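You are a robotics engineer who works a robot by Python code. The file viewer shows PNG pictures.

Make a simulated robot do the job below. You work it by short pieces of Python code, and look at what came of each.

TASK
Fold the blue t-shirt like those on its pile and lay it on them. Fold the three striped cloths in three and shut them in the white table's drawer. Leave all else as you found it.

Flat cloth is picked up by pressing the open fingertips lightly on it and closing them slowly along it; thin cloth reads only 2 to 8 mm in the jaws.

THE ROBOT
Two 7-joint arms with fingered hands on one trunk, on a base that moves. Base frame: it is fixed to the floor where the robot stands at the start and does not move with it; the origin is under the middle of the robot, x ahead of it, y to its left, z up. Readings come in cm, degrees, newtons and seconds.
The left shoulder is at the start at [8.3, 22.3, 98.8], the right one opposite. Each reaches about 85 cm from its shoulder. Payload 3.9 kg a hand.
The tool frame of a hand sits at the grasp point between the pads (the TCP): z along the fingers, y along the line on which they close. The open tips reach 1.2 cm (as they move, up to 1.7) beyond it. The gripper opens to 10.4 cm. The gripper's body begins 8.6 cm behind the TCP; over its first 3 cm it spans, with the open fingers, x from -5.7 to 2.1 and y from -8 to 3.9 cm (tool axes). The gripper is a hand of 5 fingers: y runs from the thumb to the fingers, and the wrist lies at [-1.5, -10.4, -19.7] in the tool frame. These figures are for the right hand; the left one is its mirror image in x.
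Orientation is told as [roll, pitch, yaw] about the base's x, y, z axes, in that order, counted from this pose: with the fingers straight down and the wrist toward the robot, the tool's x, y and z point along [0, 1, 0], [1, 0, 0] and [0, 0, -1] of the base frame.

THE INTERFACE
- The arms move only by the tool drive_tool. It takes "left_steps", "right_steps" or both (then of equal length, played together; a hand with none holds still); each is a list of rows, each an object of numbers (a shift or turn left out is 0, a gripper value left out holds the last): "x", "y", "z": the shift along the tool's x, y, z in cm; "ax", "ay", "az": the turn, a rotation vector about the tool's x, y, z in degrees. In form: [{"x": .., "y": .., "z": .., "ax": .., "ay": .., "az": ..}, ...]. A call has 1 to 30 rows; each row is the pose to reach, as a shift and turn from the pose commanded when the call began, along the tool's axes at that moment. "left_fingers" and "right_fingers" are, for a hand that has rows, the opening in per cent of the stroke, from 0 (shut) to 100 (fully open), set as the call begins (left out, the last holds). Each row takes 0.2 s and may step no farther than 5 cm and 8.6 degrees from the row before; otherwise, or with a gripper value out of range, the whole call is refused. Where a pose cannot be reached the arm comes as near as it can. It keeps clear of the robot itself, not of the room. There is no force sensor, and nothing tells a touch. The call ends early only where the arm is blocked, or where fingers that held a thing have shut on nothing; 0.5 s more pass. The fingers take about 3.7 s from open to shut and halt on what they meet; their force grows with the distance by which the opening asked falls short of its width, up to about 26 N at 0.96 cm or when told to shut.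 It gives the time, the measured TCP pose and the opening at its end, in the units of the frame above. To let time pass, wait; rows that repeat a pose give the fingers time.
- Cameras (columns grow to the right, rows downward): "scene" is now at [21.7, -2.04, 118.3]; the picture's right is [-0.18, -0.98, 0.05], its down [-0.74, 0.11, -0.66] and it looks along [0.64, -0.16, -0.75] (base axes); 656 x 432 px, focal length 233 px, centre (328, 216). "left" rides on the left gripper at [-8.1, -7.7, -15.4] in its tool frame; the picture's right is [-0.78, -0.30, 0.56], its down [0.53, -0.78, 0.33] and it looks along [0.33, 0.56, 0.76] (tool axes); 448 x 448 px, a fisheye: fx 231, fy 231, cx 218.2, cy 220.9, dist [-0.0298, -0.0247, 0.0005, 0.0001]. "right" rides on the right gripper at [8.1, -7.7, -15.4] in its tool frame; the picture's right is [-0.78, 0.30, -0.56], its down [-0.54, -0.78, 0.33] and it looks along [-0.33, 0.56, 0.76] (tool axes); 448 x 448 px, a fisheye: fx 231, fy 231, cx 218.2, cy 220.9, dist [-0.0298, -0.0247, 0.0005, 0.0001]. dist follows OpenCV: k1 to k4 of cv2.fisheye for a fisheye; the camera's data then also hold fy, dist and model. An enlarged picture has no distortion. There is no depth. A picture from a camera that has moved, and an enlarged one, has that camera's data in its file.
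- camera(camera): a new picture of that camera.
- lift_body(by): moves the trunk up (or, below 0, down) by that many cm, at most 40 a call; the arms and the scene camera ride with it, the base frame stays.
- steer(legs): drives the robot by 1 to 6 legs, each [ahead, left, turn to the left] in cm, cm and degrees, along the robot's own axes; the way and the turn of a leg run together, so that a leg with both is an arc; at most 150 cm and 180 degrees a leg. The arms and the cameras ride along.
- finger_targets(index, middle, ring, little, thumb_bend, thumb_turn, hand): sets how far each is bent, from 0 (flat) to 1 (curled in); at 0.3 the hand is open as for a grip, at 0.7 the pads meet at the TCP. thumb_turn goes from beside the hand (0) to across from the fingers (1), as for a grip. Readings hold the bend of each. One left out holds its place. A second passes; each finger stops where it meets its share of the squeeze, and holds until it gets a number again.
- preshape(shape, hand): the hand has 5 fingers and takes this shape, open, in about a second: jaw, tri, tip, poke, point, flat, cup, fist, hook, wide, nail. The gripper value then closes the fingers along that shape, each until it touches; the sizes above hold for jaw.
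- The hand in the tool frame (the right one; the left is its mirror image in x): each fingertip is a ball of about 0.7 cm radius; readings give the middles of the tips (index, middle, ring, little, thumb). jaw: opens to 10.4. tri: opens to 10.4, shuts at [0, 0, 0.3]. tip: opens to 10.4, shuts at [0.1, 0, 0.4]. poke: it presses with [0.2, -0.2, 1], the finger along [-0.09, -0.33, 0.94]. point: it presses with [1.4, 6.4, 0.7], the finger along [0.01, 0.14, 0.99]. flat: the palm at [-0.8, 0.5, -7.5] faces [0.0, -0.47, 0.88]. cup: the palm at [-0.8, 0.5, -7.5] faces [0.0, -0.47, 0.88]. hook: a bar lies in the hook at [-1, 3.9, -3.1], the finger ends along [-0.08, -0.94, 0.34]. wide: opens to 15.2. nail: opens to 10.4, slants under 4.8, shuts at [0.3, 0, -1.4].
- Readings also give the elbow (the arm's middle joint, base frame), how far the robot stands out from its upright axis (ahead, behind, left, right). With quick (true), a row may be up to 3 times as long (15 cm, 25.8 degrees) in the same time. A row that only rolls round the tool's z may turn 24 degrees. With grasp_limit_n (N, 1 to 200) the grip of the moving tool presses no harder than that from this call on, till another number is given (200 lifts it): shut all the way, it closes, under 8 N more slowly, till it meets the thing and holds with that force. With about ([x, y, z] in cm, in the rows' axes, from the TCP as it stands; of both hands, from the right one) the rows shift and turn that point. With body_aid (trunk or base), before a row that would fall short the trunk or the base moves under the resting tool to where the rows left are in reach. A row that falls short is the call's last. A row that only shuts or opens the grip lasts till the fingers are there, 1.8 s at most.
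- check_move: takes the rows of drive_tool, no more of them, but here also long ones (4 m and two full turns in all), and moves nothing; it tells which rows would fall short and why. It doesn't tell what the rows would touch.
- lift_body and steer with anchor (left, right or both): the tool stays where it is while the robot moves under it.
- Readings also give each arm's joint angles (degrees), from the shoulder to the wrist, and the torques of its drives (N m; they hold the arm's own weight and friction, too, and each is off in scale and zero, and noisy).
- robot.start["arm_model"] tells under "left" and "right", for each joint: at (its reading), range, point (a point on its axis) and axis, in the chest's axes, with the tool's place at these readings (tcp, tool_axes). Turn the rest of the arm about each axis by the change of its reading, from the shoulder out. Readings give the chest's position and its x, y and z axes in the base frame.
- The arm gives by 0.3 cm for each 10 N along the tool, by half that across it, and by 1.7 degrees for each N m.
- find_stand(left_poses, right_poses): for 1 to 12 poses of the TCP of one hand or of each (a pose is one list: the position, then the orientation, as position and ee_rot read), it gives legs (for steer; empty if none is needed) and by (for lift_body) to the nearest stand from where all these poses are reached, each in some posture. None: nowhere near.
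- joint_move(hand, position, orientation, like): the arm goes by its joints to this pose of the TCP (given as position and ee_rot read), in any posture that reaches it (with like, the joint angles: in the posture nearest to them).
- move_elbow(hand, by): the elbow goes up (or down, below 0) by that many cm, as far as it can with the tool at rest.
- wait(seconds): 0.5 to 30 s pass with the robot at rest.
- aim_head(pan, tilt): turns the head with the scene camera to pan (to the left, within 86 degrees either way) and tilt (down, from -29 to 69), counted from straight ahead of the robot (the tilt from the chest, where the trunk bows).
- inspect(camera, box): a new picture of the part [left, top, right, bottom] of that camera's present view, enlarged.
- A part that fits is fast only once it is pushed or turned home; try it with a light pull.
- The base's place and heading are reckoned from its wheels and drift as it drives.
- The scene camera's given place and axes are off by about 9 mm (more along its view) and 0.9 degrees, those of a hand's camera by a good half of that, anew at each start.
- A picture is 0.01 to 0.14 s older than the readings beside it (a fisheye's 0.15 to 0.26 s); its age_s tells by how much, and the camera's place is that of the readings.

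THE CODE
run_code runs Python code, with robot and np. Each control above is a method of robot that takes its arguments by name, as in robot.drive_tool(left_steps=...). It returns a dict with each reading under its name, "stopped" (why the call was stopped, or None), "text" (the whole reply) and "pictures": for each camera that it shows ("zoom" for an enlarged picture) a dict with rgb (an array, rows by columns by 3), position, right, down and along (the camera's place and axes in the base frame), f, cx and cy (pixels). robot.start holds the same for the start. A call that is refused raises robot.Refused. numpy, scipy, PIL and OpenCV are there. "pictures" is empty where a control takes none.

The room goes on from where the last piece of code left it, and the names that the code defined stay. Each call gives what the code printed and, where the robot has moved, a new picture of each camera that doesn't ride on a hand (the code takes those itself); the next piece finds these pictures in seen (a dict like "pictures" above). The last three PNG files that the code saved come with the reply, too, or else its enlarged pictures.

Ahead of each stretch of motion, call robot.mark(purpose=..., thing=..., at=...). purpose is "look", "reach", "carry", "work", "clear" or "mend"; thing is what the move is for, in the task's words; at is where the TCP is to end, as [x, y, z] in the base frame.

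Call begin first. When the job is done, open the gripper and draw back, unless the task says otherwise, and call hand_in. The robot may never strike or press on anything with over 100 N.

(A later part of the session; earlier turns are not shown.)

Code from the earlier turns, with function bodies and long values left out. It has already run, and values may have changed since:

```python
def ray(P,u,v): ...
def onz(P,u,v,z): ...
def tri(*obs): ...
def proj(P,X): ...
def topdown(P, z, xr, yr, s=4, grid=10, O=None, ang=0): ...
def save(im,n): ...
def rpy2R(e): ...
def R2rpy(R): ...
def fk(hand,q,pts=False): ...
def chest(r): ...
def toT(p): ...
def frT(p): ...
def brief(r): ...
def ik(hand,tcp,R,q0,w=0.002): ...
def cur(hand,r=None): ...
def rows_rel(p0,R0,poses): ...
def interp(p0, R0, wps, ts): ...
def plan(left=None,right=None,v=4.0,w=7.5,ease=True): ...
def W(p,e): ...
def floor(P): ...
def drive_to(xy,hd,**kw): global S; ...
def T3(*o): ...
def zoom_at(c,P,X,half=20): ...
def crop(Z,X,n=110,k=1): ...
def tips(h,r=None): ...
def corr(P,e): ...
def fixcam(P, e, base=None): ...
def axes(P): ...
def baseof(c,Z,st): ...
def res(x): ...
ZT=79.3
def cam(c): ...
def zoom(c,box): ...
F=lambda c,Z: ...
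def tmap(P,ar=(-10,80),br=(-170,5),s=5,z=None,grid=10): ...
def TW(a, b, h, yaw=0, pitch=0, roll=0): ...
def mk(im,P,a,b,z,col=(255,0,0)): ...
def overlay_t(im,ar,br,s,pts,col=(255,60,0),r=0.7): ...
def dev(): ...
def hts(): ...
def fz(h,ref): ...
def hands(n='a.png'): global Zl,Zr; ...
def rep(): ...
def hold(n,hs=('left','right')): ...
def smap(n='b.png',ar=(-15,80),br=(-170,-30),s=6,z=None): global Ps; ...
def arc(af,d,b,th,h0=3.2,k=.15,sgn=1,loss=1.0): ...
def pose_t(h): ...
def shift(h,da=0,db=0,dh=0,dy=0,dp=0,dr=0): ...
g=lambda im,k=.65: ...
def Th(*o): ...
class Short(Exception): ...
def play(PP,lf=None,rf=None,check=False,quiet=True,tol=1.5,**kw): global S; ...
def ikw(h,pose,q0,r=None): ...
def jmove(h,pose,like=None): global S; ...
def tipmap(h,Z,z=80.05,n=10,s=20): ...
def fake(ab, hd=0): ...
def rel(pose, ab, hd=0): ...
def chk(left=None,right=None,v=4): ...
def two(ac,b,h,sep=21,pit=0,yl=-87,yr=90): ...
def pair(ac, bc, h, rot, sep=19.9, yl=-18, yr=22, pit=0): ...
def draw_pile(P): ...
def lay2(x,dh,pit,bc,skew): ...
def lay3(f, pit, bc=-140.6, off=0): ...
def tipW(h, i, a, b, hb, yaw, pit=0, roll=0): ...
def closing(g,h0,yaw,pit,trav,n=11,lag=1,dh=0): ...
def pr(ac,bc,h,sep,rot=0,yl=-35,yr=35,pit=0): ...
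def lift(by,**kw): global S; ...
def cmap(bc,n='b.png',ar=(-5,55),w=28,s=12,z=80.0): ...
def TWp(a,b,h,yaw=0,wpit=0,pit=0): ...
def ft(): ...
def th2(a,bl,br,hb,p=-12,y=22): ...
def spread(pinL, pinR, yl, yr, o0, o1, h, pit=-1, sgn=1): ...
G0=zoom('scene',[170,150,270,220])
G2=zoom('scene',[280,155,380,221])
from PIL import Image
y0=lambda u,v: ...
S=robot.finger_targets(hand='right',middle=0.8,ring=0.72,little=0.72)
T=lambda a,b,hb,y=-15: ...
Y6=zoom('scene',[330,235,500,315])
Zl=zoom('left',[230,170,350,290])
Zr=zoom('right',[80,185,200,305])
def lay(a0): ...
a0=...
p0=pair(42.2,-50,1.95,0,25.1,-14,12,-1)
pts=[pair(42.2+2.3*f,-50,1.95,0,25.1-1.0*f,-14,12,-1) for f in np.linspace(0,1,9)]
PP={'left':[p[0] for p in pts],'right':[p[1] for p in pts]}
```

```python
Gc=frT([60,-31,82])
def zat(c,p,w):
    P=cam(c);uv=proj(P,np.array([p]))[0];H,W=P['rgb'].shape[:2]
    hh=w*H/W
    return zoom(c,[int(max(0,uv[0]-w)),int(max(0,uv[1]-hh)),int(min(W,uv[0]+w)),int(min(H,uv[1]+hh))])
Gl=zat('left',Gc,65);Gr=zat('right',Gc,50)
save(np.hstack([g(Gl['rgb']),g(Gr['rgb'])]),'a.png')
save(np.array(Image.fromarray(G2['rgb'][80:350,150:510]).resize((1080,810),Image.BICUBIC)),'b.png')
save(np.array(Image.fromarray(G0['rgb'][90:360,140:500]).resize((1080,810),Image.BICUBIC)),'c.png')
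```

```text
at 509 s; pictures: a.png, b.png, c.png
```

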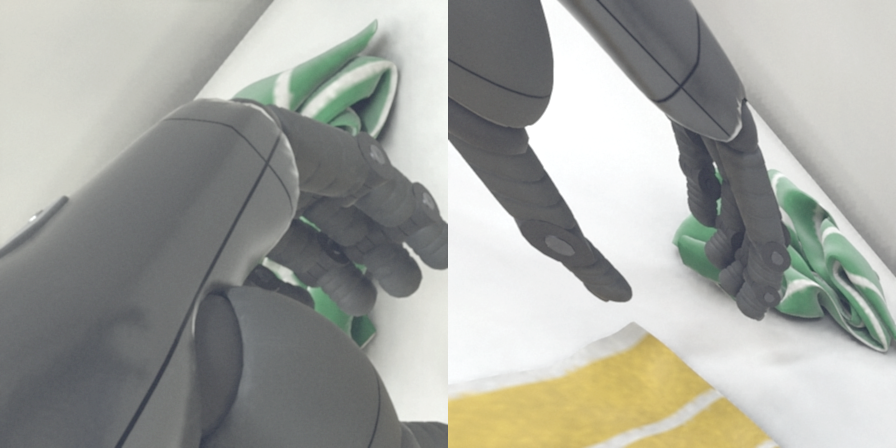

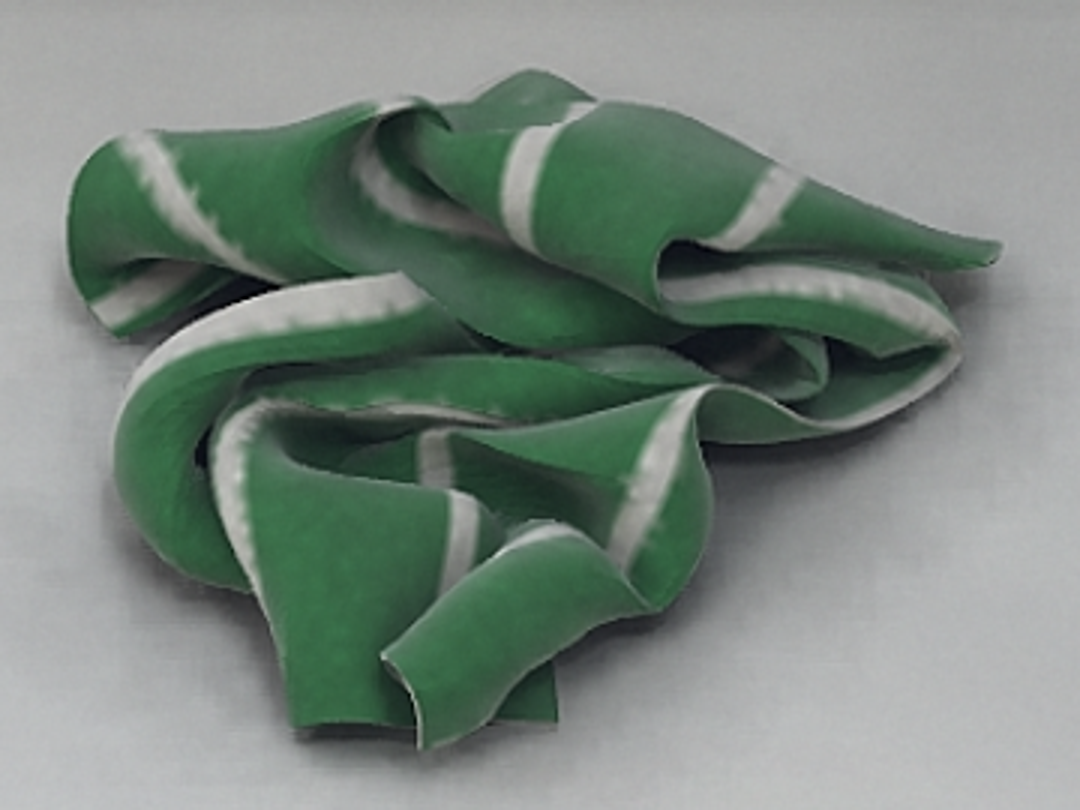

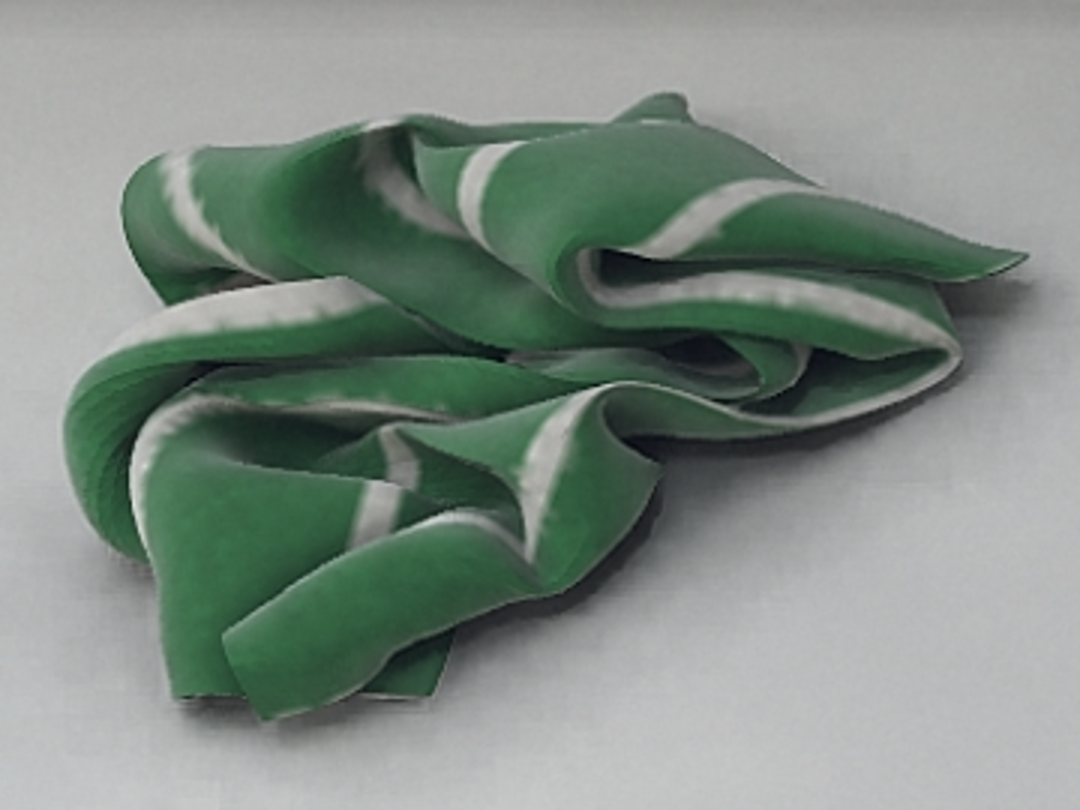

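```python
gb=lambda u,v:(G2,150+u/3,80+v/3);gc=lambda u,v:(G0,140+u/3,90+v/3)
for nm,(p,q) in dict(E=((421,750),(265,720)),E2=((385,657),(224,635)),F=((556,722),(433,695)),F2=((297,727),(175,697)),G=((1001,245),(1028,256)),s1=((622,575),(529,560)),s1top=((545,528),(455,515)),s2=((697,390),(590,392)),k=((657,611),(552,595)),far=((958,348),(960,352)),sF=((462,495),(380,485))).items(): print(nm,Th(gb(*p),gc(*q)))
```

```text
E (array([ 50.7, -30.1,   0.8]), [0.01, 0.01])
E2 (array([ 51.8, -29.4,   2.2]), [0.01, 0.01])
F (array([ 52.4, -32.6,  -0.1]), [0.01, 0.01])
F2 (array([ 51.7, -27.6,   0.4]), [0.03, 0.03])
G (array([ 65.8, -42. ,   1. ]), [0.0, 0.0])
s1 (array([ 55.6, -33.8,   0.8]), [0.0, 0.0])
s1top (array([ 56.1, -32.3,   1.5]), [0.01, 0.01])
s2 (array([ 58. , -35.4,   3.5]), [0.04, 0.04])
k (array([ 54.8, -34.6,   0.6]), [0.02, 0.02])
far (array([ 63.1, -40.9,   0.4]), [0.01, 0.01])
sF (array([ 56.6, -30.8,   1.9]), [0.0, 0.0])
at 509 s; pictures: none, as the robot has not moved
```

```python
for wp in (0,-10,-15,-20):
    for h in (11,3):
        print(wp,h,end=' ');chk(right=[TWp(47,-45,10,30,wp/2),TWp(51.6,-30,h,50,wp)])
```

```text
0 11 right hand would fall short: row 9, 10 (row 9: the arm is stretched; short by 2.4 cm and 3.0 degrees; the last pose is in reach with the trunk moved by -10.0 cm; with body_aid the robot looks for a place from which the rows are in reach)
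0 3 right hand would fall short: row 9, 10 (row 9: joint 4 at its end (1 is at the shoulder); short by 4.0 cm and 5.0 degrees; the last pose is in reach with the trunk moved by -20.0 cm; with body_aid the robot looks for a place from which the rows are in reach)
-10 11 every row is in reach
-10 3 right hand would fall short: row 9, 10 (row 9: the arm would meet the other arm; short by 3.2 cm and 4.0 degrees; the last pose is in reach with the trunk moved by -15.0 cm; with body_aid the robot looks for a place from which the rows are in reach)
-15 11 right hand would fall short: row 10 (row 10: the arm would meet the other arm; short by 2.0 cm and 3.0 degrees; the last pose is in reach with the trunk moved by -10.0 cm; with body_aid the robot looks for a place from which the rows are in reach)
-15 3 right hand would fall short: row 9, 10 (row 9: the arm would meet the other arm; short by 3.8 cm and 5.0 degrees; the last pose is in reach with the trunk moved by -10.0 cm; with body_aid the robot looks for a place from which the rows are in reach)
-20 11 right hand would fall short: row 9, 10 (row 9: the arm would meet the other arm; short by 2.2 cm and 3.0 degrees; the last pose is in reach with the trunk moved by -5.0 cm; with body_aid the robot looks for a place from which the rows are in reach)
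-20 3 right hand would fall short: row 9, 10 (row 9: the arm would meet the other arm; short by 4.0 cm and 5.0 degrees; the last pose is in reach with the trunk moved by -10.0 cm; with body_aid the robot looks for a place from which the rows are in reach)
at 509 s; pictures: scene
```

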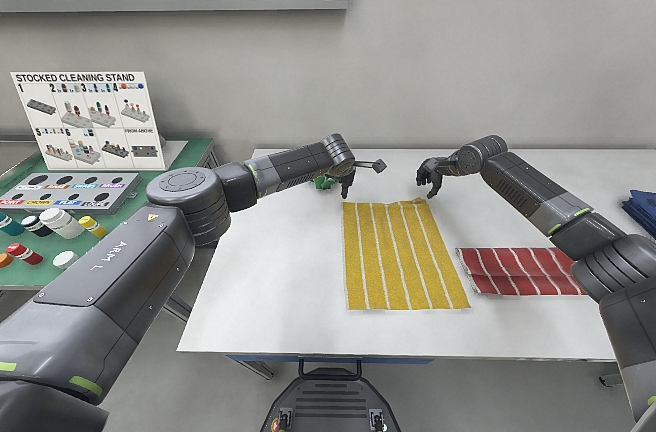

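```python
robot.mark(purpose='reach',thing='green striped cloth',at=[float(x) for x in frT([51.6,-30,ZT+3])])
L=[TW(42,-26,13,-15,-1),TW(38,-12,19,-25,-1),TW(36,-8,20,-30,-1)]
R=[TWp(45.5,-55,9.5,20,-3),TWp(48,-41,11,38,-8),TWp(51.6,-30,11,50,-10)]
play(plan(left=L,right=R,v=4),rf=32,quiet=False)
Gl=zat('left',frT([57,-31,82]),45);Gr=zat('right',frT([55,-31,82]),60);Gs=zat('scene',frT([57,-31,82]),50)
save(np.hstack([g(Gl['rgb']),g(Gr['rgb'])]),'a.png');save(Gs['rgb'],'b.png')
```

```text
t 513.1 stopped None base [41.74, -19.91, -15.0] chest [40.72, -19.63, 116.6] bow 2.8 travel [-28.1, 11.0] out [78.0, 38.0, 55.0, 28.0]
  left [102.8, -10.67, 99.11] [0.0, -0.6, -45.2] open 4.32 q [91.9, 55.7, -84.6, 93.4, 84.3, -57.5, 8.9] elbow [76.2, 20.6, 116.4]
  right [112.04, -35.91, 90.2] [-7.9, -6.3, 35.3] open 3.4 q [80.5, -7.1, -58.6, 19.3, 72.1, -47.4, -36.0] elbow [70.7, -45.0, 110.7]
at 513 s; pictures: scene, a.png, b.png
```

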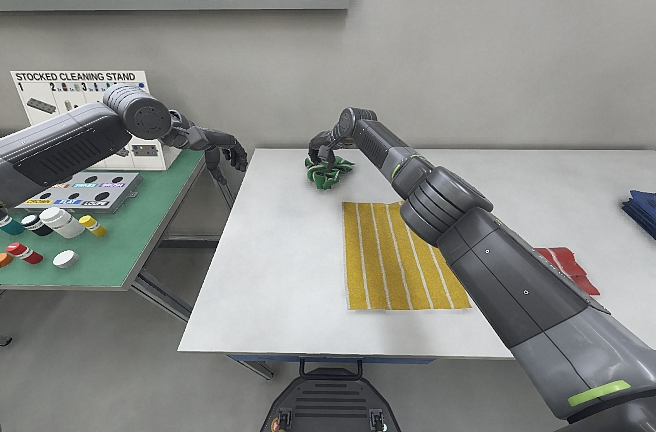

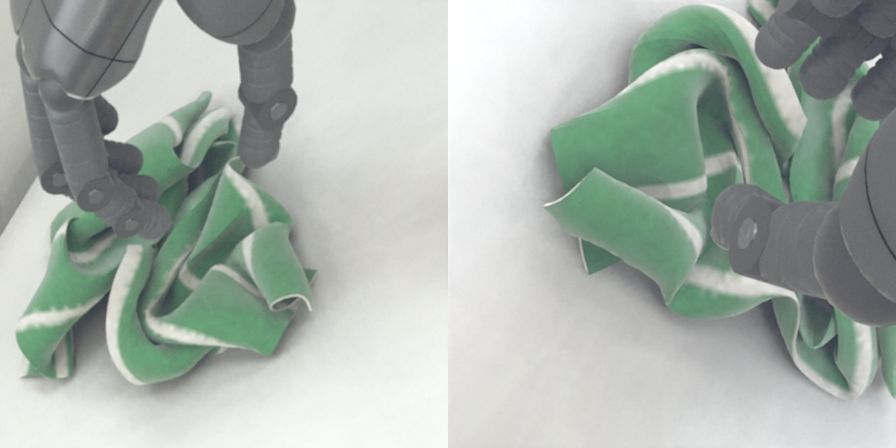

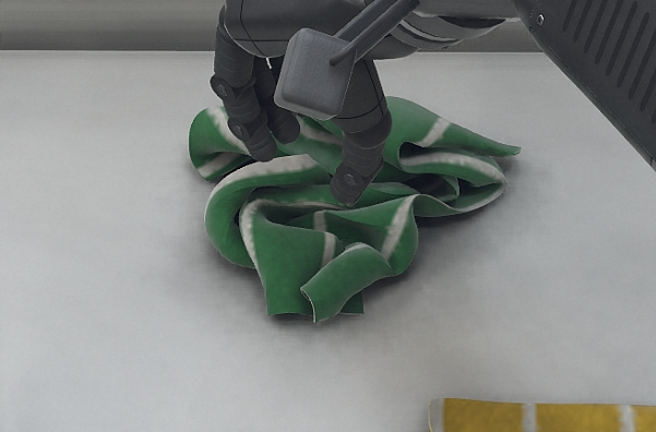

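```python
A=zat('left',frT([52.5,-30.5,81]),20);B=zat('right',frT([52.5,-30.5,81]),30)
save(np.hstack([g(A['rgb']),g(B['rgb'])]),'a.png')
print('E',Th((Gl,311,310),(Gr,96,206),(Gs,316,322)))
print('F',Th((Gl,319,270),(Gr,141,274),(Gs,364,312)))
print('F2',Th((Gl,271,357),(Gr,103,130),(Gs,268,314)))
print('E2',Th((Gl,270,304),(Gr,147,168),(Gs,301,290)))
for t in tips('right'): 
    q=toT(t);print(q[:2].round(1),round(q[2]-ZT,1))
```

```text
E (array([ 50.1, -30.1,   1.4]), [0.03, 0.09, 0.07])
F (array([ 51.6, -32.6,   0.8]), [0.08, 0.1, 0.06])
F2 (array([ 51.2, -27.6,   1. ]), [0.11, 0.09, 0.03])
E2 (array([ 51.6, -29.3,   2.5]), [0.06, 0.1, 0.1])
[ 52.8 -27.7] 10.7
[ 54.1 -28.9] 10.9
[ 55.3 -29.7] 11.6
[ 56.4 -30.6] 13.0
[ 50.1 -31.9] 10.3
at 513 s; pictures: a.png
```

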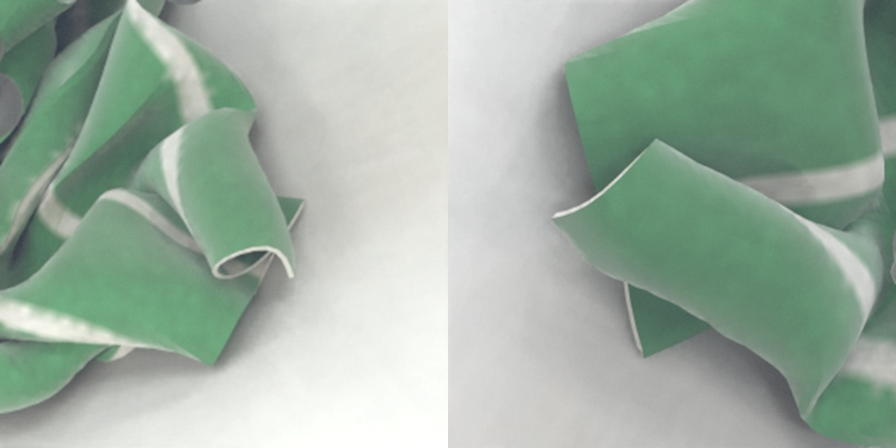

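```python
lift(-6.8);print(pose_t('right'))
play(plan(right=[TWp(51.9,-30.4,2.9,50,-10)],v=.8));print(hts(),dev())
A=zat('left',frT([52.5,-30.5,82]),30);B=zat('right',frT([52.5,-30.5,81]),50)
save(np.hstack([g(A['rgb']),g(B['rgb'])]),'a.png')
```

```text
t 514.5 stopped None base [41.75, -19.91, -15.0] chest [42.62, -20.15, 109.71] bow 6.7 travel [-21.3, 17.8] out [78.0, 41.0, 56.0, 28.0]
  left [102.64, -10.66, 92.51] [0.0, -0.8, -45.2] open 4.32 q [71.3, 52.5, -49.1, 98.8, 71.9, -74.3, 7.9] elbow [77.4, 19.4, 101.5]
  right [111.97, -35.92, 83.69] [-8.0, -6.4, 35.3] open 3.4 q [74.0, -4.9, -35.6, 38.9, 43.8, -58.2, -29.1] elbow [71.1, -47.0, 98.4]
[np.float64(51.62039621364442), np.float64(-29.96598062380681), np.float64(4.390000000000001), np.float64(50.470000000000006), np.float64(-6.399999999999996), np.float64(-8.000000000000005)]
{'left': 13.05, 'right': 2.69} {'left': array([ 0.07, -0.04, -0.16]), 'right': array([-0.07, -0.08, -0.21])}
at 516 s; pictures: scene, a.png
```

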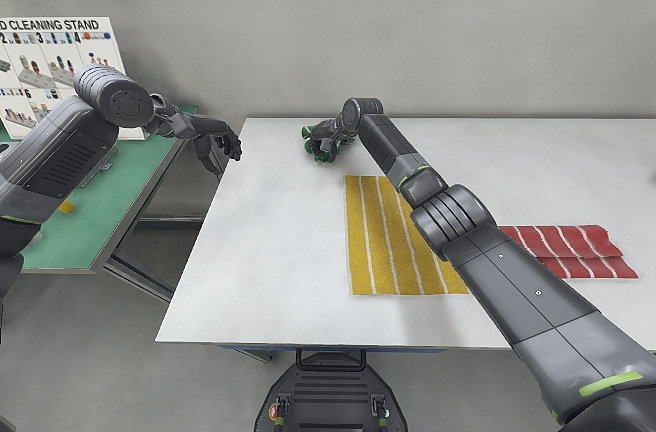

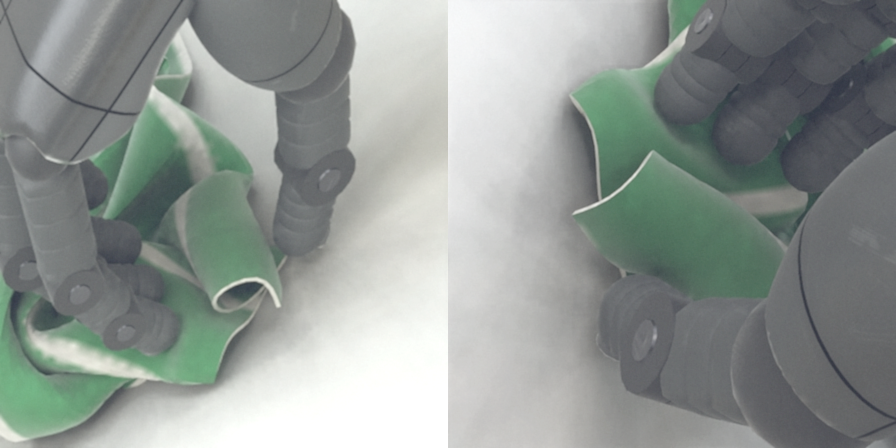

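```python
PP={'right':[TWp(51.9+.1*f,-30.4+.1*f,2.9+.15*min(1,2*f),50,-10) for f in np.linspace(.15,1,6)]}
play(PP,rf=0,grasp_limit_n=6);ft();print(hts())
A=zat('left',frT([52.5,-30.5,82]),30);B=zat('right',frT([52.5,-30.5,81]),50)
save(np.hstack([g(A['rgb']),g(B['rgb'])]),'a.png')
```

```text
L [[-0.56, 2.89, 0.4], [1.11, 2.88, 0.4], [0.06, -2.99, 0.28]] 4.32 
 R [[0.65, 0.41, 0.39], [-1.24, 0.5, 0.48], [0.02, -0.99, 0.47]] 0.0
{'left': 13.06, 'right': 2.75}
at 519 s; pictures: scene, a.png
```

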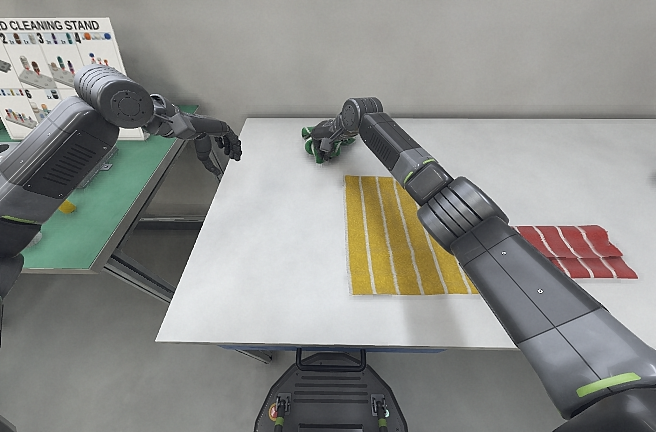

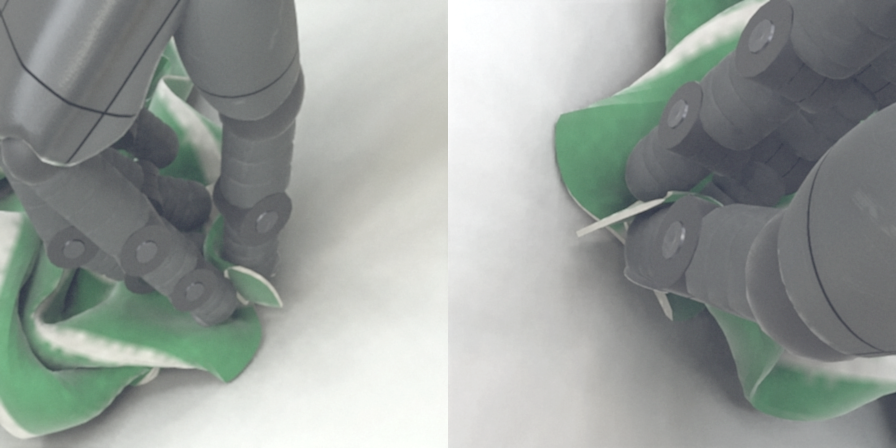

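```python
robot.mark(purpose='carry',thing='green striped cloth',at=[float(x) for x in frT([24,-22,ZT+20])])
R=[TWp(51,-29,8,50,-10),TWp(45,-22,16,48,-6),TWp(34,-19,20,42,-2),TWp(24,-22,20,35,0)]
L=[TW(35.5,-5,13.5,-30,-1),TW(33,2,15,-30,-1),TW(30,5,17,-30,-1),TW(28,4,17,-30,-1)]
chk(L,R)
```

```text
every row is in reach
at 519 s; pictures: scene
```

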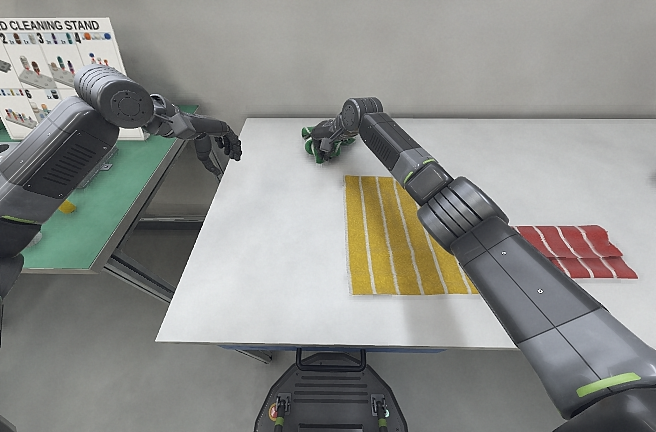

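```python
Ps=cam('scene')
for z in (70,75,80):
    print(z,[toT(onz(Ps,u,v,z)).round(0)[:2] for u,v in [(100,270),(197,106),(70,210),(22,270)]])
print(toT(S['left_elbow']))
Pl=cam('left');save(g(Pl['rgb']),'a.png')
Z=zoom('scene',[0,100,240,290]);save(Z['rgb'],'b.png')
```

```text
70 [array([19., 29.]), array([104.,  33.]), array([39., 52.]), array([19., 51.])]
75 [array([17., 24.]), array([95., 28.]), array([36., 44.]), array([17., 44.])]
80 [array([15., 19.]), array([85., 22.]), array([32., 37.]), array([15., 36.])]
[  3.8   14.28 101.5 ]
at 519 s; pictures: a.png, b.png
```

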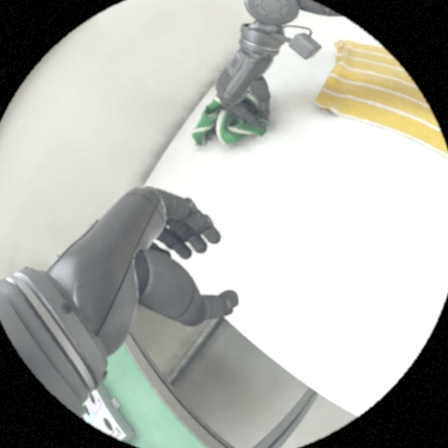

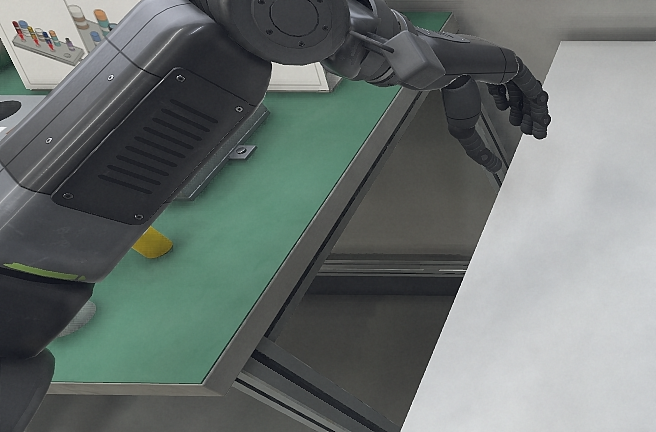

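```python
play(plan(left=L,right=R,v=[2.5,3.5,3.5,3]),quiet=False);ft()
Gs=zat('scene',frT([34,-22,86]),85);save(Gs['rgb'],'b.png')
Gl=zat('left',frT([32,-22,86]),90);Gr=zat('right',frT([30,-22,86]),90)
save(np.hstack([g(Gl['rgb']),g(Gr['rgb'])]),'a.png')
```

```text
t 522.8 stopped None base [41.74, -19.91, -15.0] chest [42.55, -20.07, 109.68] bow 6.7 travel [-21.3, 17.8] out [55.0, 41.0, 61.0, 31.0]
  left [98.14, 2.93, 96.21] [0.1, -1.0, -45.2] open 4.32 q [64.4, 75.9, -39.8, 105.2, 90.2, -72.1, -4.7] elbow [68.4, 28.4, 105.69]
  right [87.32, -21.1, 99.14] [0.4, 0.2, 20.1] open 0.0 q [89.8, 6.5, -65.0, 103.8, 57.5, -93.8, 52.5] elbow [71.4, -53.1, 106.2]
 L [[-0.56, 2.89, 0.4], [1.11, 2.88, 0.4], [0.06, -2.99, 0.28]] 4.32 
 R [[0.65, 0.41, 0.39], [-1.24, 0.5, 0.48], [0.02, -0.99, 0.47]] 0.0
at 523 s; pictures: scene, b.png, a.png
```

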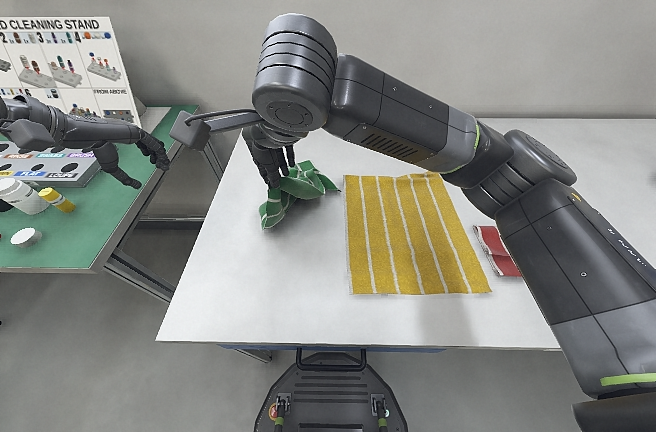

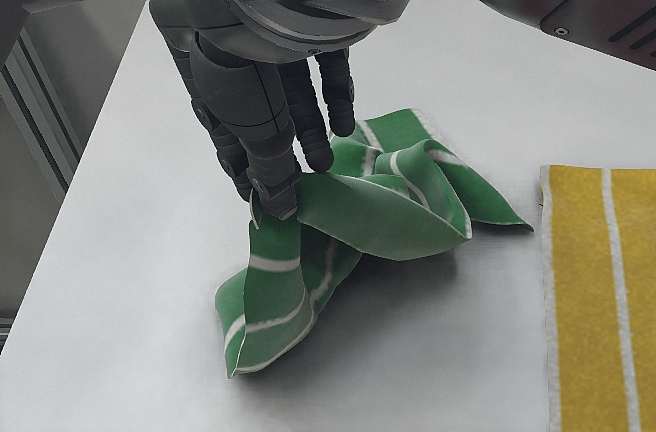

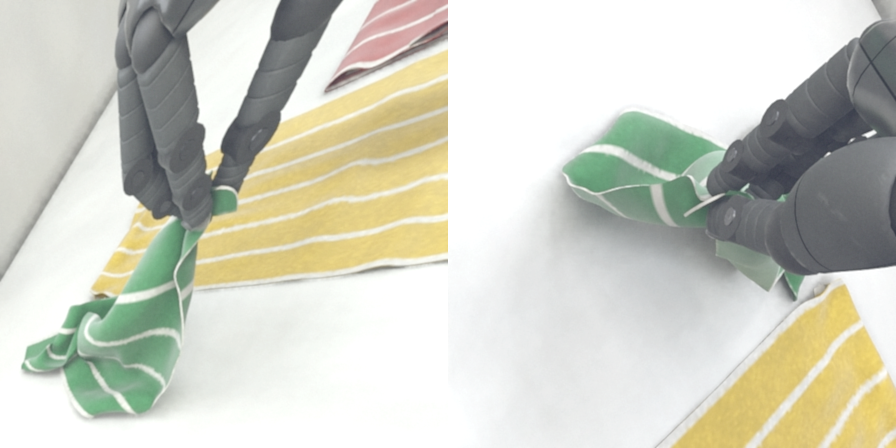

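```python
H,e=Th((Gl,88,416),(Gr,177,110));print(H,e)
A=zat('left',frT([H[0]-1,H[1]-2,81]),32);B=zat('right',frT([H[0]-1,H[1]-2,81]),36);C=zat('scene',frT([H[0]-2,H[1]-3,83]),45)
save(np.hstack([g(A['rgb']),g(B['rgb'])]),'a.png');save(C['rgb'],'b.png')
ar=(H[0]-12,H[0]+12);br=(H[1]-16,H[1]+8)
save(np.hstack([tmap(x,ar,br,18,z=80.2,grid=5) for x in (A,B,C)]),'c.png')
```

```text
[ 31.4 -13.7   1.8] [0.04, 0.04]
at 523 s; pictures: a.png, b.png, c.png
```

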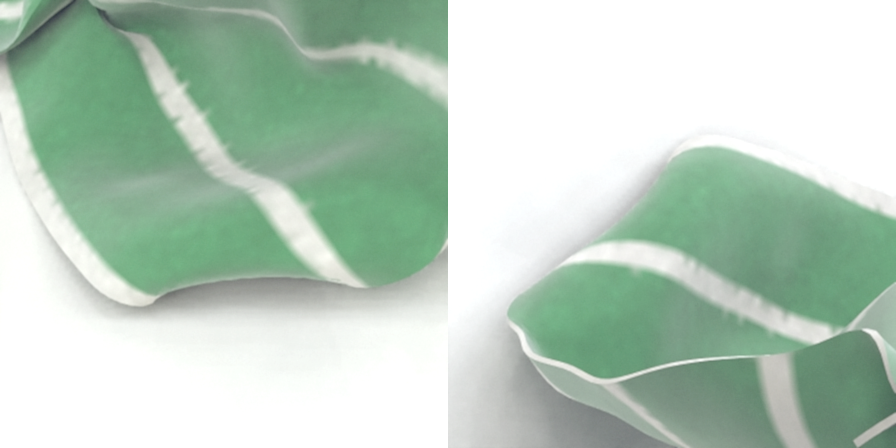

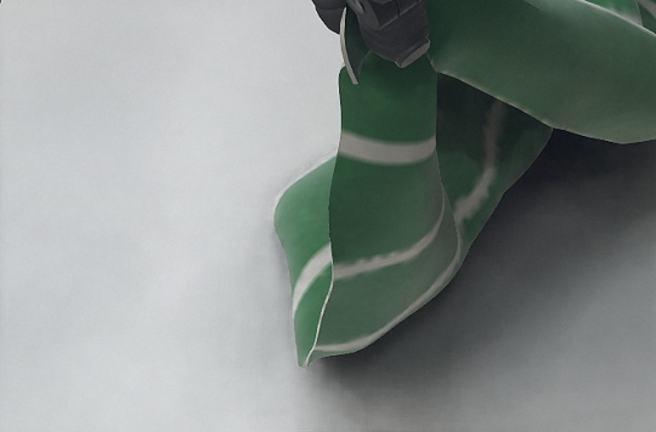

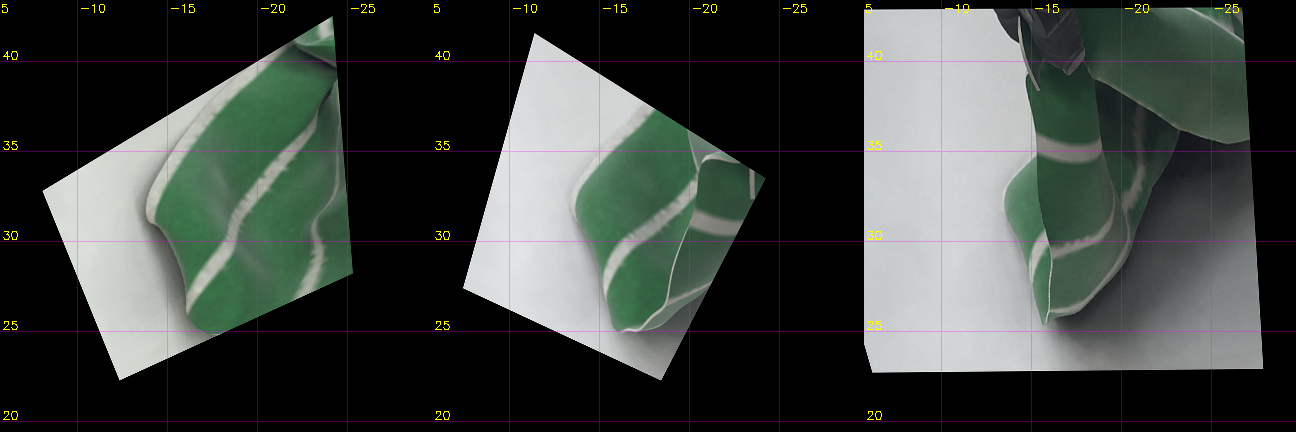

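```python
robot.mark(purpose='work',thing='green striped cloth',at=[float(x) for x in frT([22,-16,ZT+33])])
R=[TW(23,-18,27,35,-3),TW(22,-16,33,35,-8)]
play(plan(right=R,v=3.5),quiet=False);ft()
Gs=zat('scene',frT([28,-18,90]),110);save(Gs['rgb'],'b.png')
Gl=zat('left',frT([26,-17,88]),100);Gr=zat('right',frT([26,-17,84]),70)
save(np.hstack([g(Gl['rgb']),g(Gr['rgb'])]),'a.png')
```

```text
t 524.5 stopped None base [41.74, -19.91, -15.0] chest [42.52, -20.03, 109.73] bow 6.6 travel [-21.3, 17.8] out [55.0, 41.0, 61.0, 28.0]
  left [98.15, 2.92, 96.17] [0.1, -1.0, -45.2] open 4.32 q [64.3, 75.7, -39.8, 105.2, 90.1, -72.1, -4.6] elbow [68.5, 28.4, 105.7]
  right [87.04, -14.83, 112.19] [0.1, -7.8, 19.8] open 0.0 q [112.2, -0.8, -66.6, 93.5, 68.0, -89.3, 58.7] elbow [71.2, -48.7, 118.9]
 L [[-0.56, 2.89, 0.4], [1.11, 2.88, 0.4], [0.06, -2.99, 0.28]] 4.32 
 R [[0.65, 0.41, 0.39], [-1.24, 0.5, 0.48], [0.02, -0.99, 0.47]] 0.0
at 525 s; pictures: scene, b.png, a.png
```

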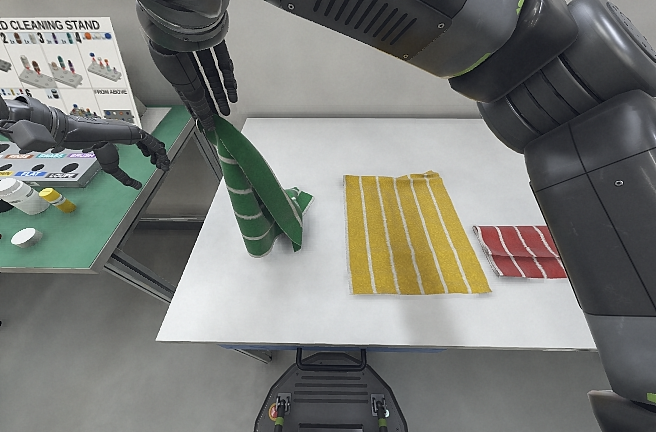

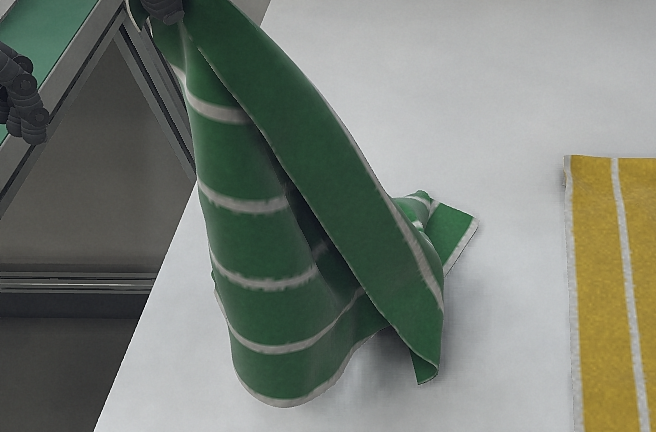

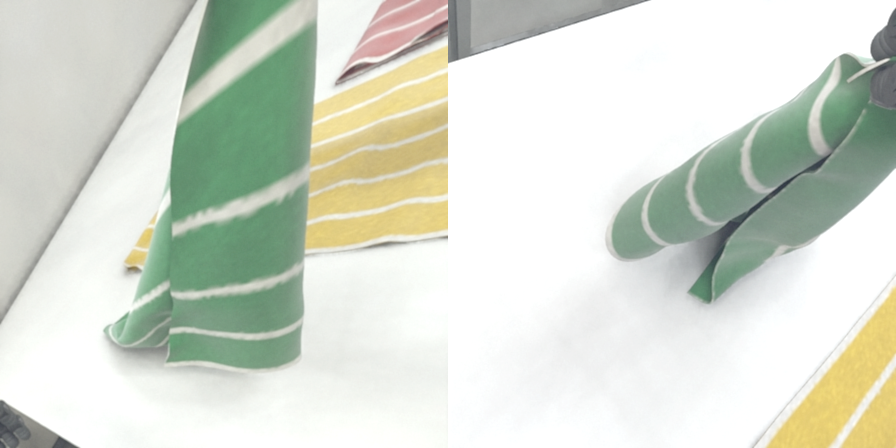

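```python
print(Th((Gl,168,363),(Gs,211,274)))
A=zat('left',frT([27,-14,87]),40);C=zat('scene',frT([25,-15,88]),55)
save(g(A['rgb']),'a.png');save(g(C['rgb']),'b.png')
for h in (5,6,7,8,9,10,11): 
    p=onz(Gl,168,363,ZT+h);print(h,toT(p).round(1),proj(C,np.array([p])).round(0),proj(Gr,np.array([p])).round(0))
```

```text
(array([ 22.6, -11.3,  11.8]), [0.64, 0.64])
5 [ 25.3 -15.6  84.3] [[376. 271.]] [[272. 150.]]
6 [ 25.  -15.   85.3] [[353. 263.]] [[270. 143.]]
7 [ 24.7 -14.5  86.3] [[329. 253.]] [[267. 136.]]
8 [ 24.4 -13.9  87.3] [[305. 244.]] [[264. 128.]]
9 [ 24.1 -13.3  88.3] [[279. 234.]] [[262. 121.]]
10 [ 23.8 -12.7  89.3] [[252. 224.]] [[259. 113.]]
11 [ 23.5 -12.1  90.3] [[225. 213.]] [[256. 104.]]
at 528 s; pictures: a.png, b.png
```

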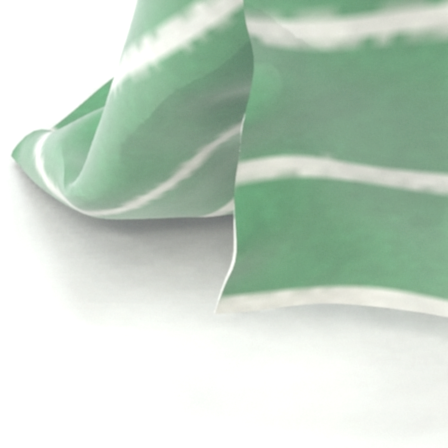

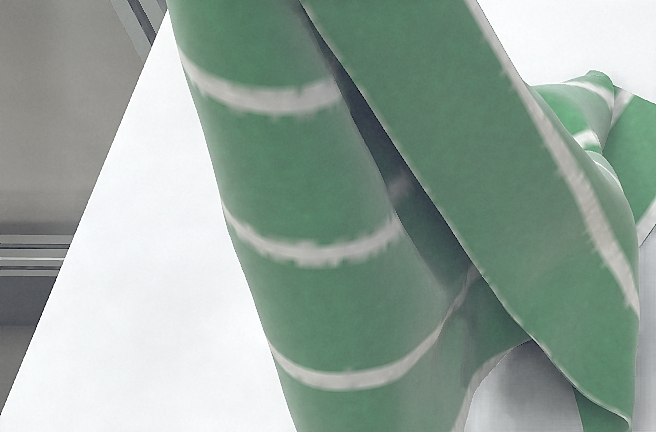

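```python
print(Th((Gl,252,372),(Gs,283,407),(Gr,166,252)))
for y,wp in [(-90,35),(-80,35),(-70,35),(-80,28),(-70,45)]:
    print(y,wp,end=' ');chk(left=[TWp(33,-3,15,-55,12),TWp(31,-13,11.5,y,wp),TWp(23.4,-14.5,9,y,wp)])
```

```text
(array([ 16.3, -16.6,   4.7]), [1.24, 1.38, 1.24])
-90 35 every row is in reach
-80 35 every row is in reach
-70 35 every row is in reach
-80 28 every row is in reach
-70 45 every row is in reach
at 530 s; pictures: scene
```

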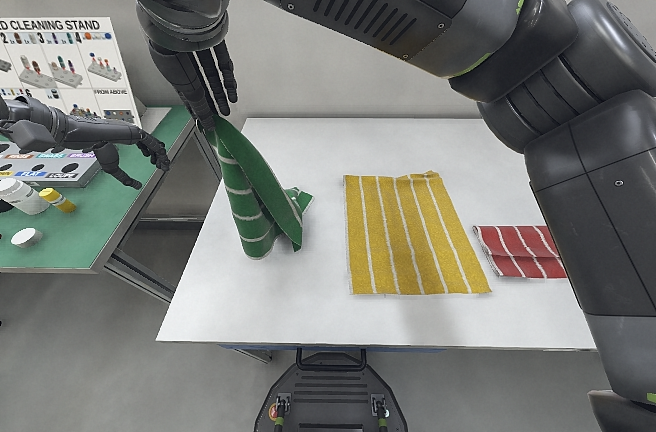

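```python
A0=zat('left',frT([24.7,-14.5,87]),50);save(g(A0['rgb']),'b.png')
robot.mark(purpose='reach',thing='green striped cloth',at=[float(x) for x in frT([23.4,-14.5,ZT+9])])
play(plan(left=[TWp(32,-3,15,-55,14),TWp(30.5,-12.5,11.5,-80,35)],v=3.5),lf=45,quiet=False)
A1=zat('left',frT([24.7,-14.5,87]),70);save(g(A1['rgb']),'a.png')
```

```text
t 533.1 stopped None base [41.74, -19.91, -15.0] chest [42.64, -20.16, 109.62] bow 6.7 travel [-21.3, 17.8] out [68.0, 41.0, 45.0, 28.0]
  left [96.26, -13.61, 90.66] [-34.5, 5.8, -96.8] open 4.62 q [79.6, 30.5, -54.4, 54.8, 107.5, -109.4, -38.8] elbow [83.1, 7.7, 101.8]
  right [87.02, -14.78, 112.19] [0.1, -7.9, 19.8] open 0.0 q [112.4, -1.1, -66.5, 93.5, 68.0, -89.6, 58.8] elbow [71.3, -48.5, 118.9]
at 533 s; pictures: scene, b.png, a.png
```

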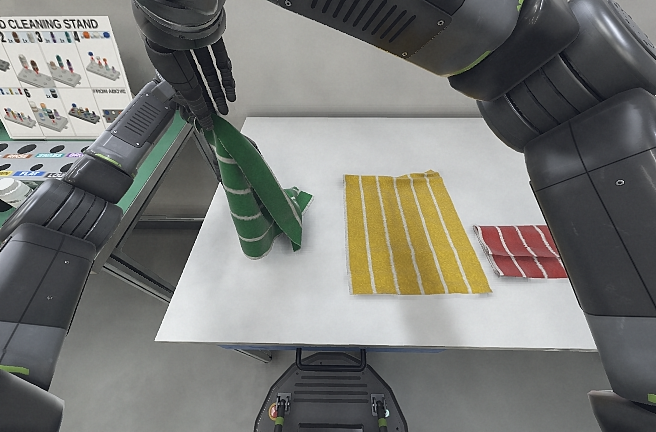

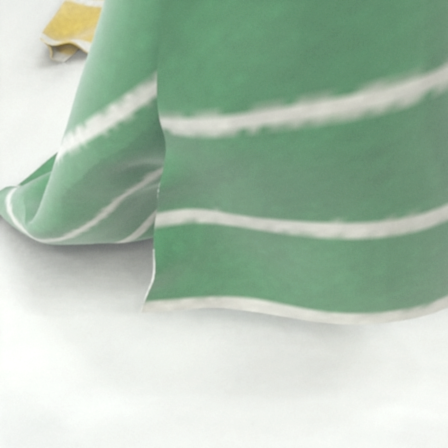

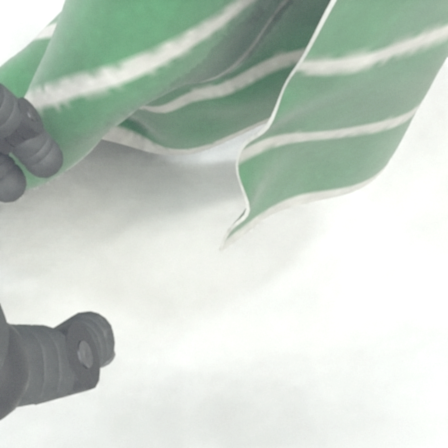

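```python
print('H',Th((A0,142,311),(A1,220,250)))
print('s4',Th((A0,157,218),(A1,240,157)))
print('s3',Th((A0,163,124),(A1,299,67)))
print('H from first',Th((Gl,168,363),(A1,220,250)))
for u,v in [(290,200),(375,178)]:
    for h in (4,6): print(u,v,h,toT(onz(A1,u,v,ZT+h)).round(1))
```

```text
H (array([ 24.3, -12.6,   7.5]), [0.04, 0.04])
s4 (array([ 24.3, -14.3,  12.2]), [0.02, 0.02])
s3 (array([ 24.1, -14.3,  16.9]), [0.07, 0.07])
H from first (array([ 24.3, -12.9,   8.8]), [0.54, 0.54])
290 200 4 [ 19.2 -15.4  83.3]
290 200 6 [ 20.2 -14.7  85.3]
375 178 4 [ 15.  -15.8  83.3]
375 178 6 [ 16.3 -15.1  85.3]
at 533 s; pictures: none, as the robot has not moved
```

```python
play(plan(left=[TWp(26.5,-13.6,10,-80,35),TWp(23.1,-13.7,9.3,-80,35)],v=[2,1.3]))
A1=zoom('left',[160,180,300,320])
play(hold(5,('left',)),lf=0,grasp_limit_n=6);ft()
A2=zoom('left',[160,180,300,320]);save(np.hstack([g(A1['rgb']),g(A2['rgb'])]),'a.png')
```

```text
L [[-0.7, 0.49, 0.46], [1.13, 0.07, 0.53], [-0.07, -0.86, 0.47]] 0.0 
 R [[0.65, 0.41, 0.39], [-1.24, 0.5, 0.48], [0.02, -0.99, 0.47]] 0.0
at 538 s; pictures: scene, a.png
```

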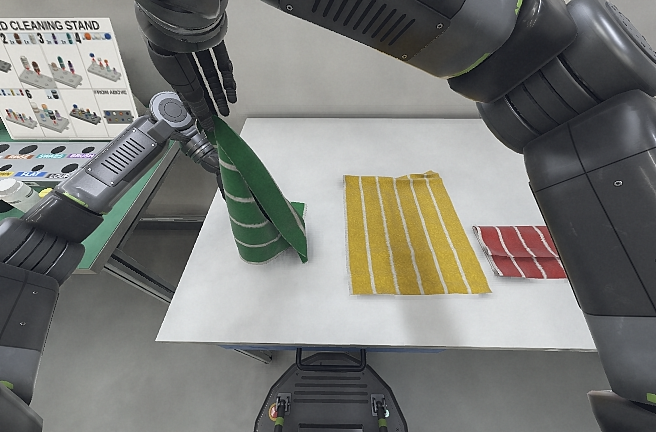

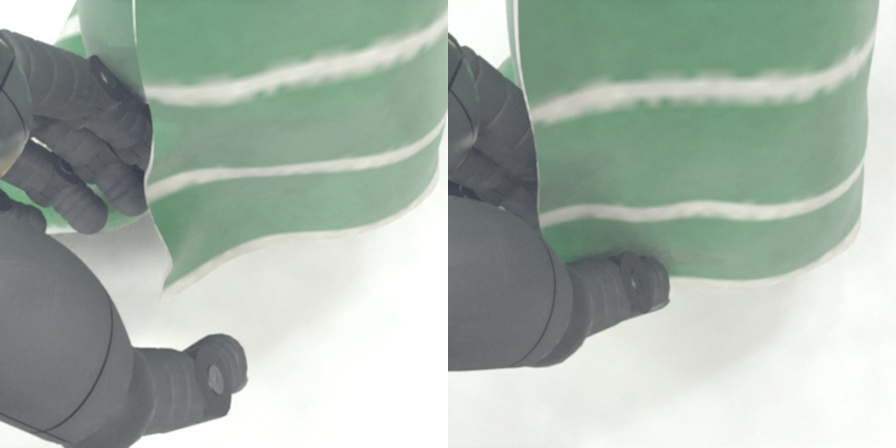

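```python
robot.mark(purpose='work',thing='green striped cloth',at=[float(x) for x in frT([12,-6.5,ZT+41.5])])
L=[TWp(23,-9.5,17.5,-66,22),TWp(19,-6.8,31,-42,6),TW(12,-6.3,41.5,-24,0)]
R=[TW(21,-24.5,34,35,-6),TW(17,-29,38.5,32,-3),TW(12,-30.1,41.5,28,0)]
PP=plan(left=L,right=R,v=3.3)
print(max(np.linalg.norm(p[0]-q[0]) for p,q in zip(PP['left'],PP['right'])))
play(PP,quiet=False);ft()
hands()
```

```text
23.8
t 540.6 stopped None base [41.74, -19.91, -15.0] chest [42.42, -20.11, 109.71] bow 6.6 travel [-21.3, 17.8] out [37.0, 41.0, 59.0, 37.0]
  left [79.77, -2.92, 120.73] [0.0, -0.3, -38.9] open 0.0 q [125.1, 64.4, -52.4, 114.3, 110.7, -108.6, 36.4] elbow [72.1, 24.7, 117.8]
  right [73.62, -25.68, 120.72] [0.3, 0.1, 12.6] open 0.0 q [131.7, 17.7, -62.6, 106.1, 99.6, -99.8, 68.5] elbow [62.8, -57.4, 128.3]
 L [[-0.59, 0.49, 0.52], [1.15, 0.01, 0.45], [-0.05, -0.69, 0.36]] 0.0 
 R [[0.71, 0.34, 0.52], [-1.24, 0.5, 0.48], [0.0, -0.92, 0.36]] 0.0
at 541 s; pictures: scene, a.png
```

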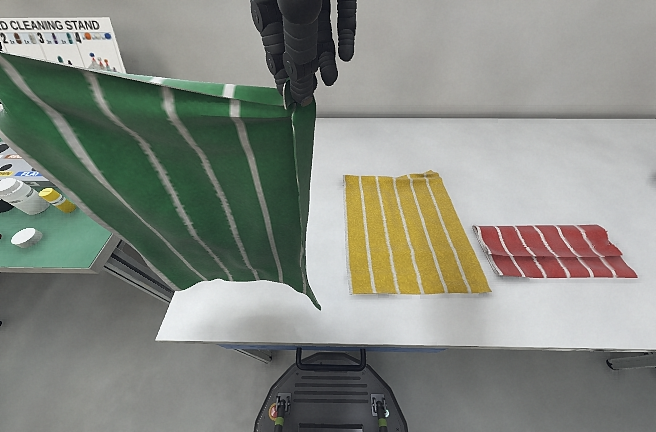

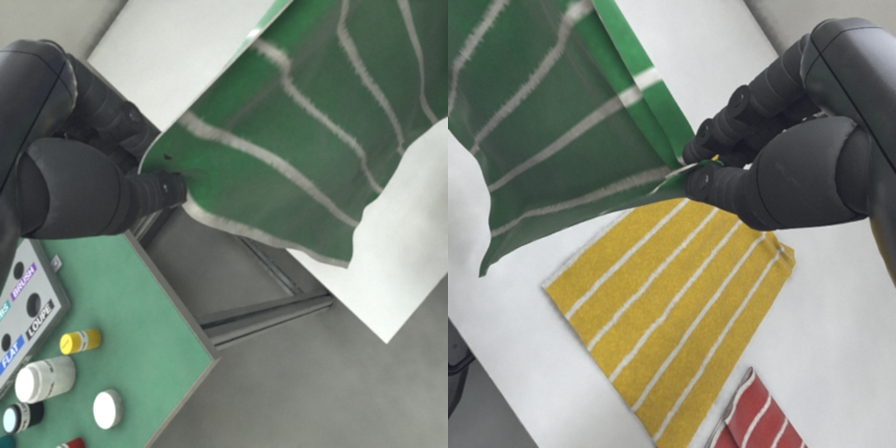

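```python
robot.mark(purpose='work',thing='green striped cloth',at=[float(x) for x in frT([42,-5,ZT+3])])
def lay(a0,bc=-16.8):
    return [pair(a0,bc-.5,37.5,0,23.8,-24,38),pair(a0+7.5,bc,28.5,0,23.8,-24,42),pair(a0+19,bc,17.5,0,23.8,-22,42),pair(a0+29,bc,8.5,0,23.8,-20,40),pair(a0+35,bc,3,0,23.8,-18,38)]
for a0 in (7,8,9,10,11):
    pts=lay(a0);r=chk([p[0] for p in pts],[p[1] for p in pts])
    if 'every row is in reach' in r['text']: break
print(a0)
play(plan(left=[p[0] for p in pts],right=[p[1] for p in pts],v=[2.5,2.8,3,2.8,2]),quiet=False);ft()
Z=cmap(-22,'b.png',ar=(-2,56),w=26,s=14);hands()
```

```text
every row is in reach
7
t 545.8 stopped None base [41.74, -19.91, -15.0] chest [42.62, -20.18, 109.8] bow 6.6 travel [-21.3, 17.8] out [68.0, 41.0, 54.0, 34.0]
  left [109.29, -9.47, 82.4] [-0.4, 0.1, -33.3] open 0.0 q [80.2, 50.8, -77.7, 83.0, 70.3, -52.4, 16.5] elbow [78.9, 18.0, 103.6]
  right [102.84, -32.12, 82.24] [0.3, 0.2, 22.9] open 0.0 q [85.8, 13.0, -85.7, 69.8, 65.9, -53.4, 23.6] elbow [69.7, -56.3, 103.5]
 L [[-0.59, 0.49, 0.52], [1.15, 0.01, 0.45], [-0.05, -0.69, 0.36]] 0.0 
 R [[0.71, 0.34, 0.52], [-1.24, 0.5, 0.48], [0.07, -0.87, 0.4]] 0.0
at 546 s; pictures: scene, b.png, a.png
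```

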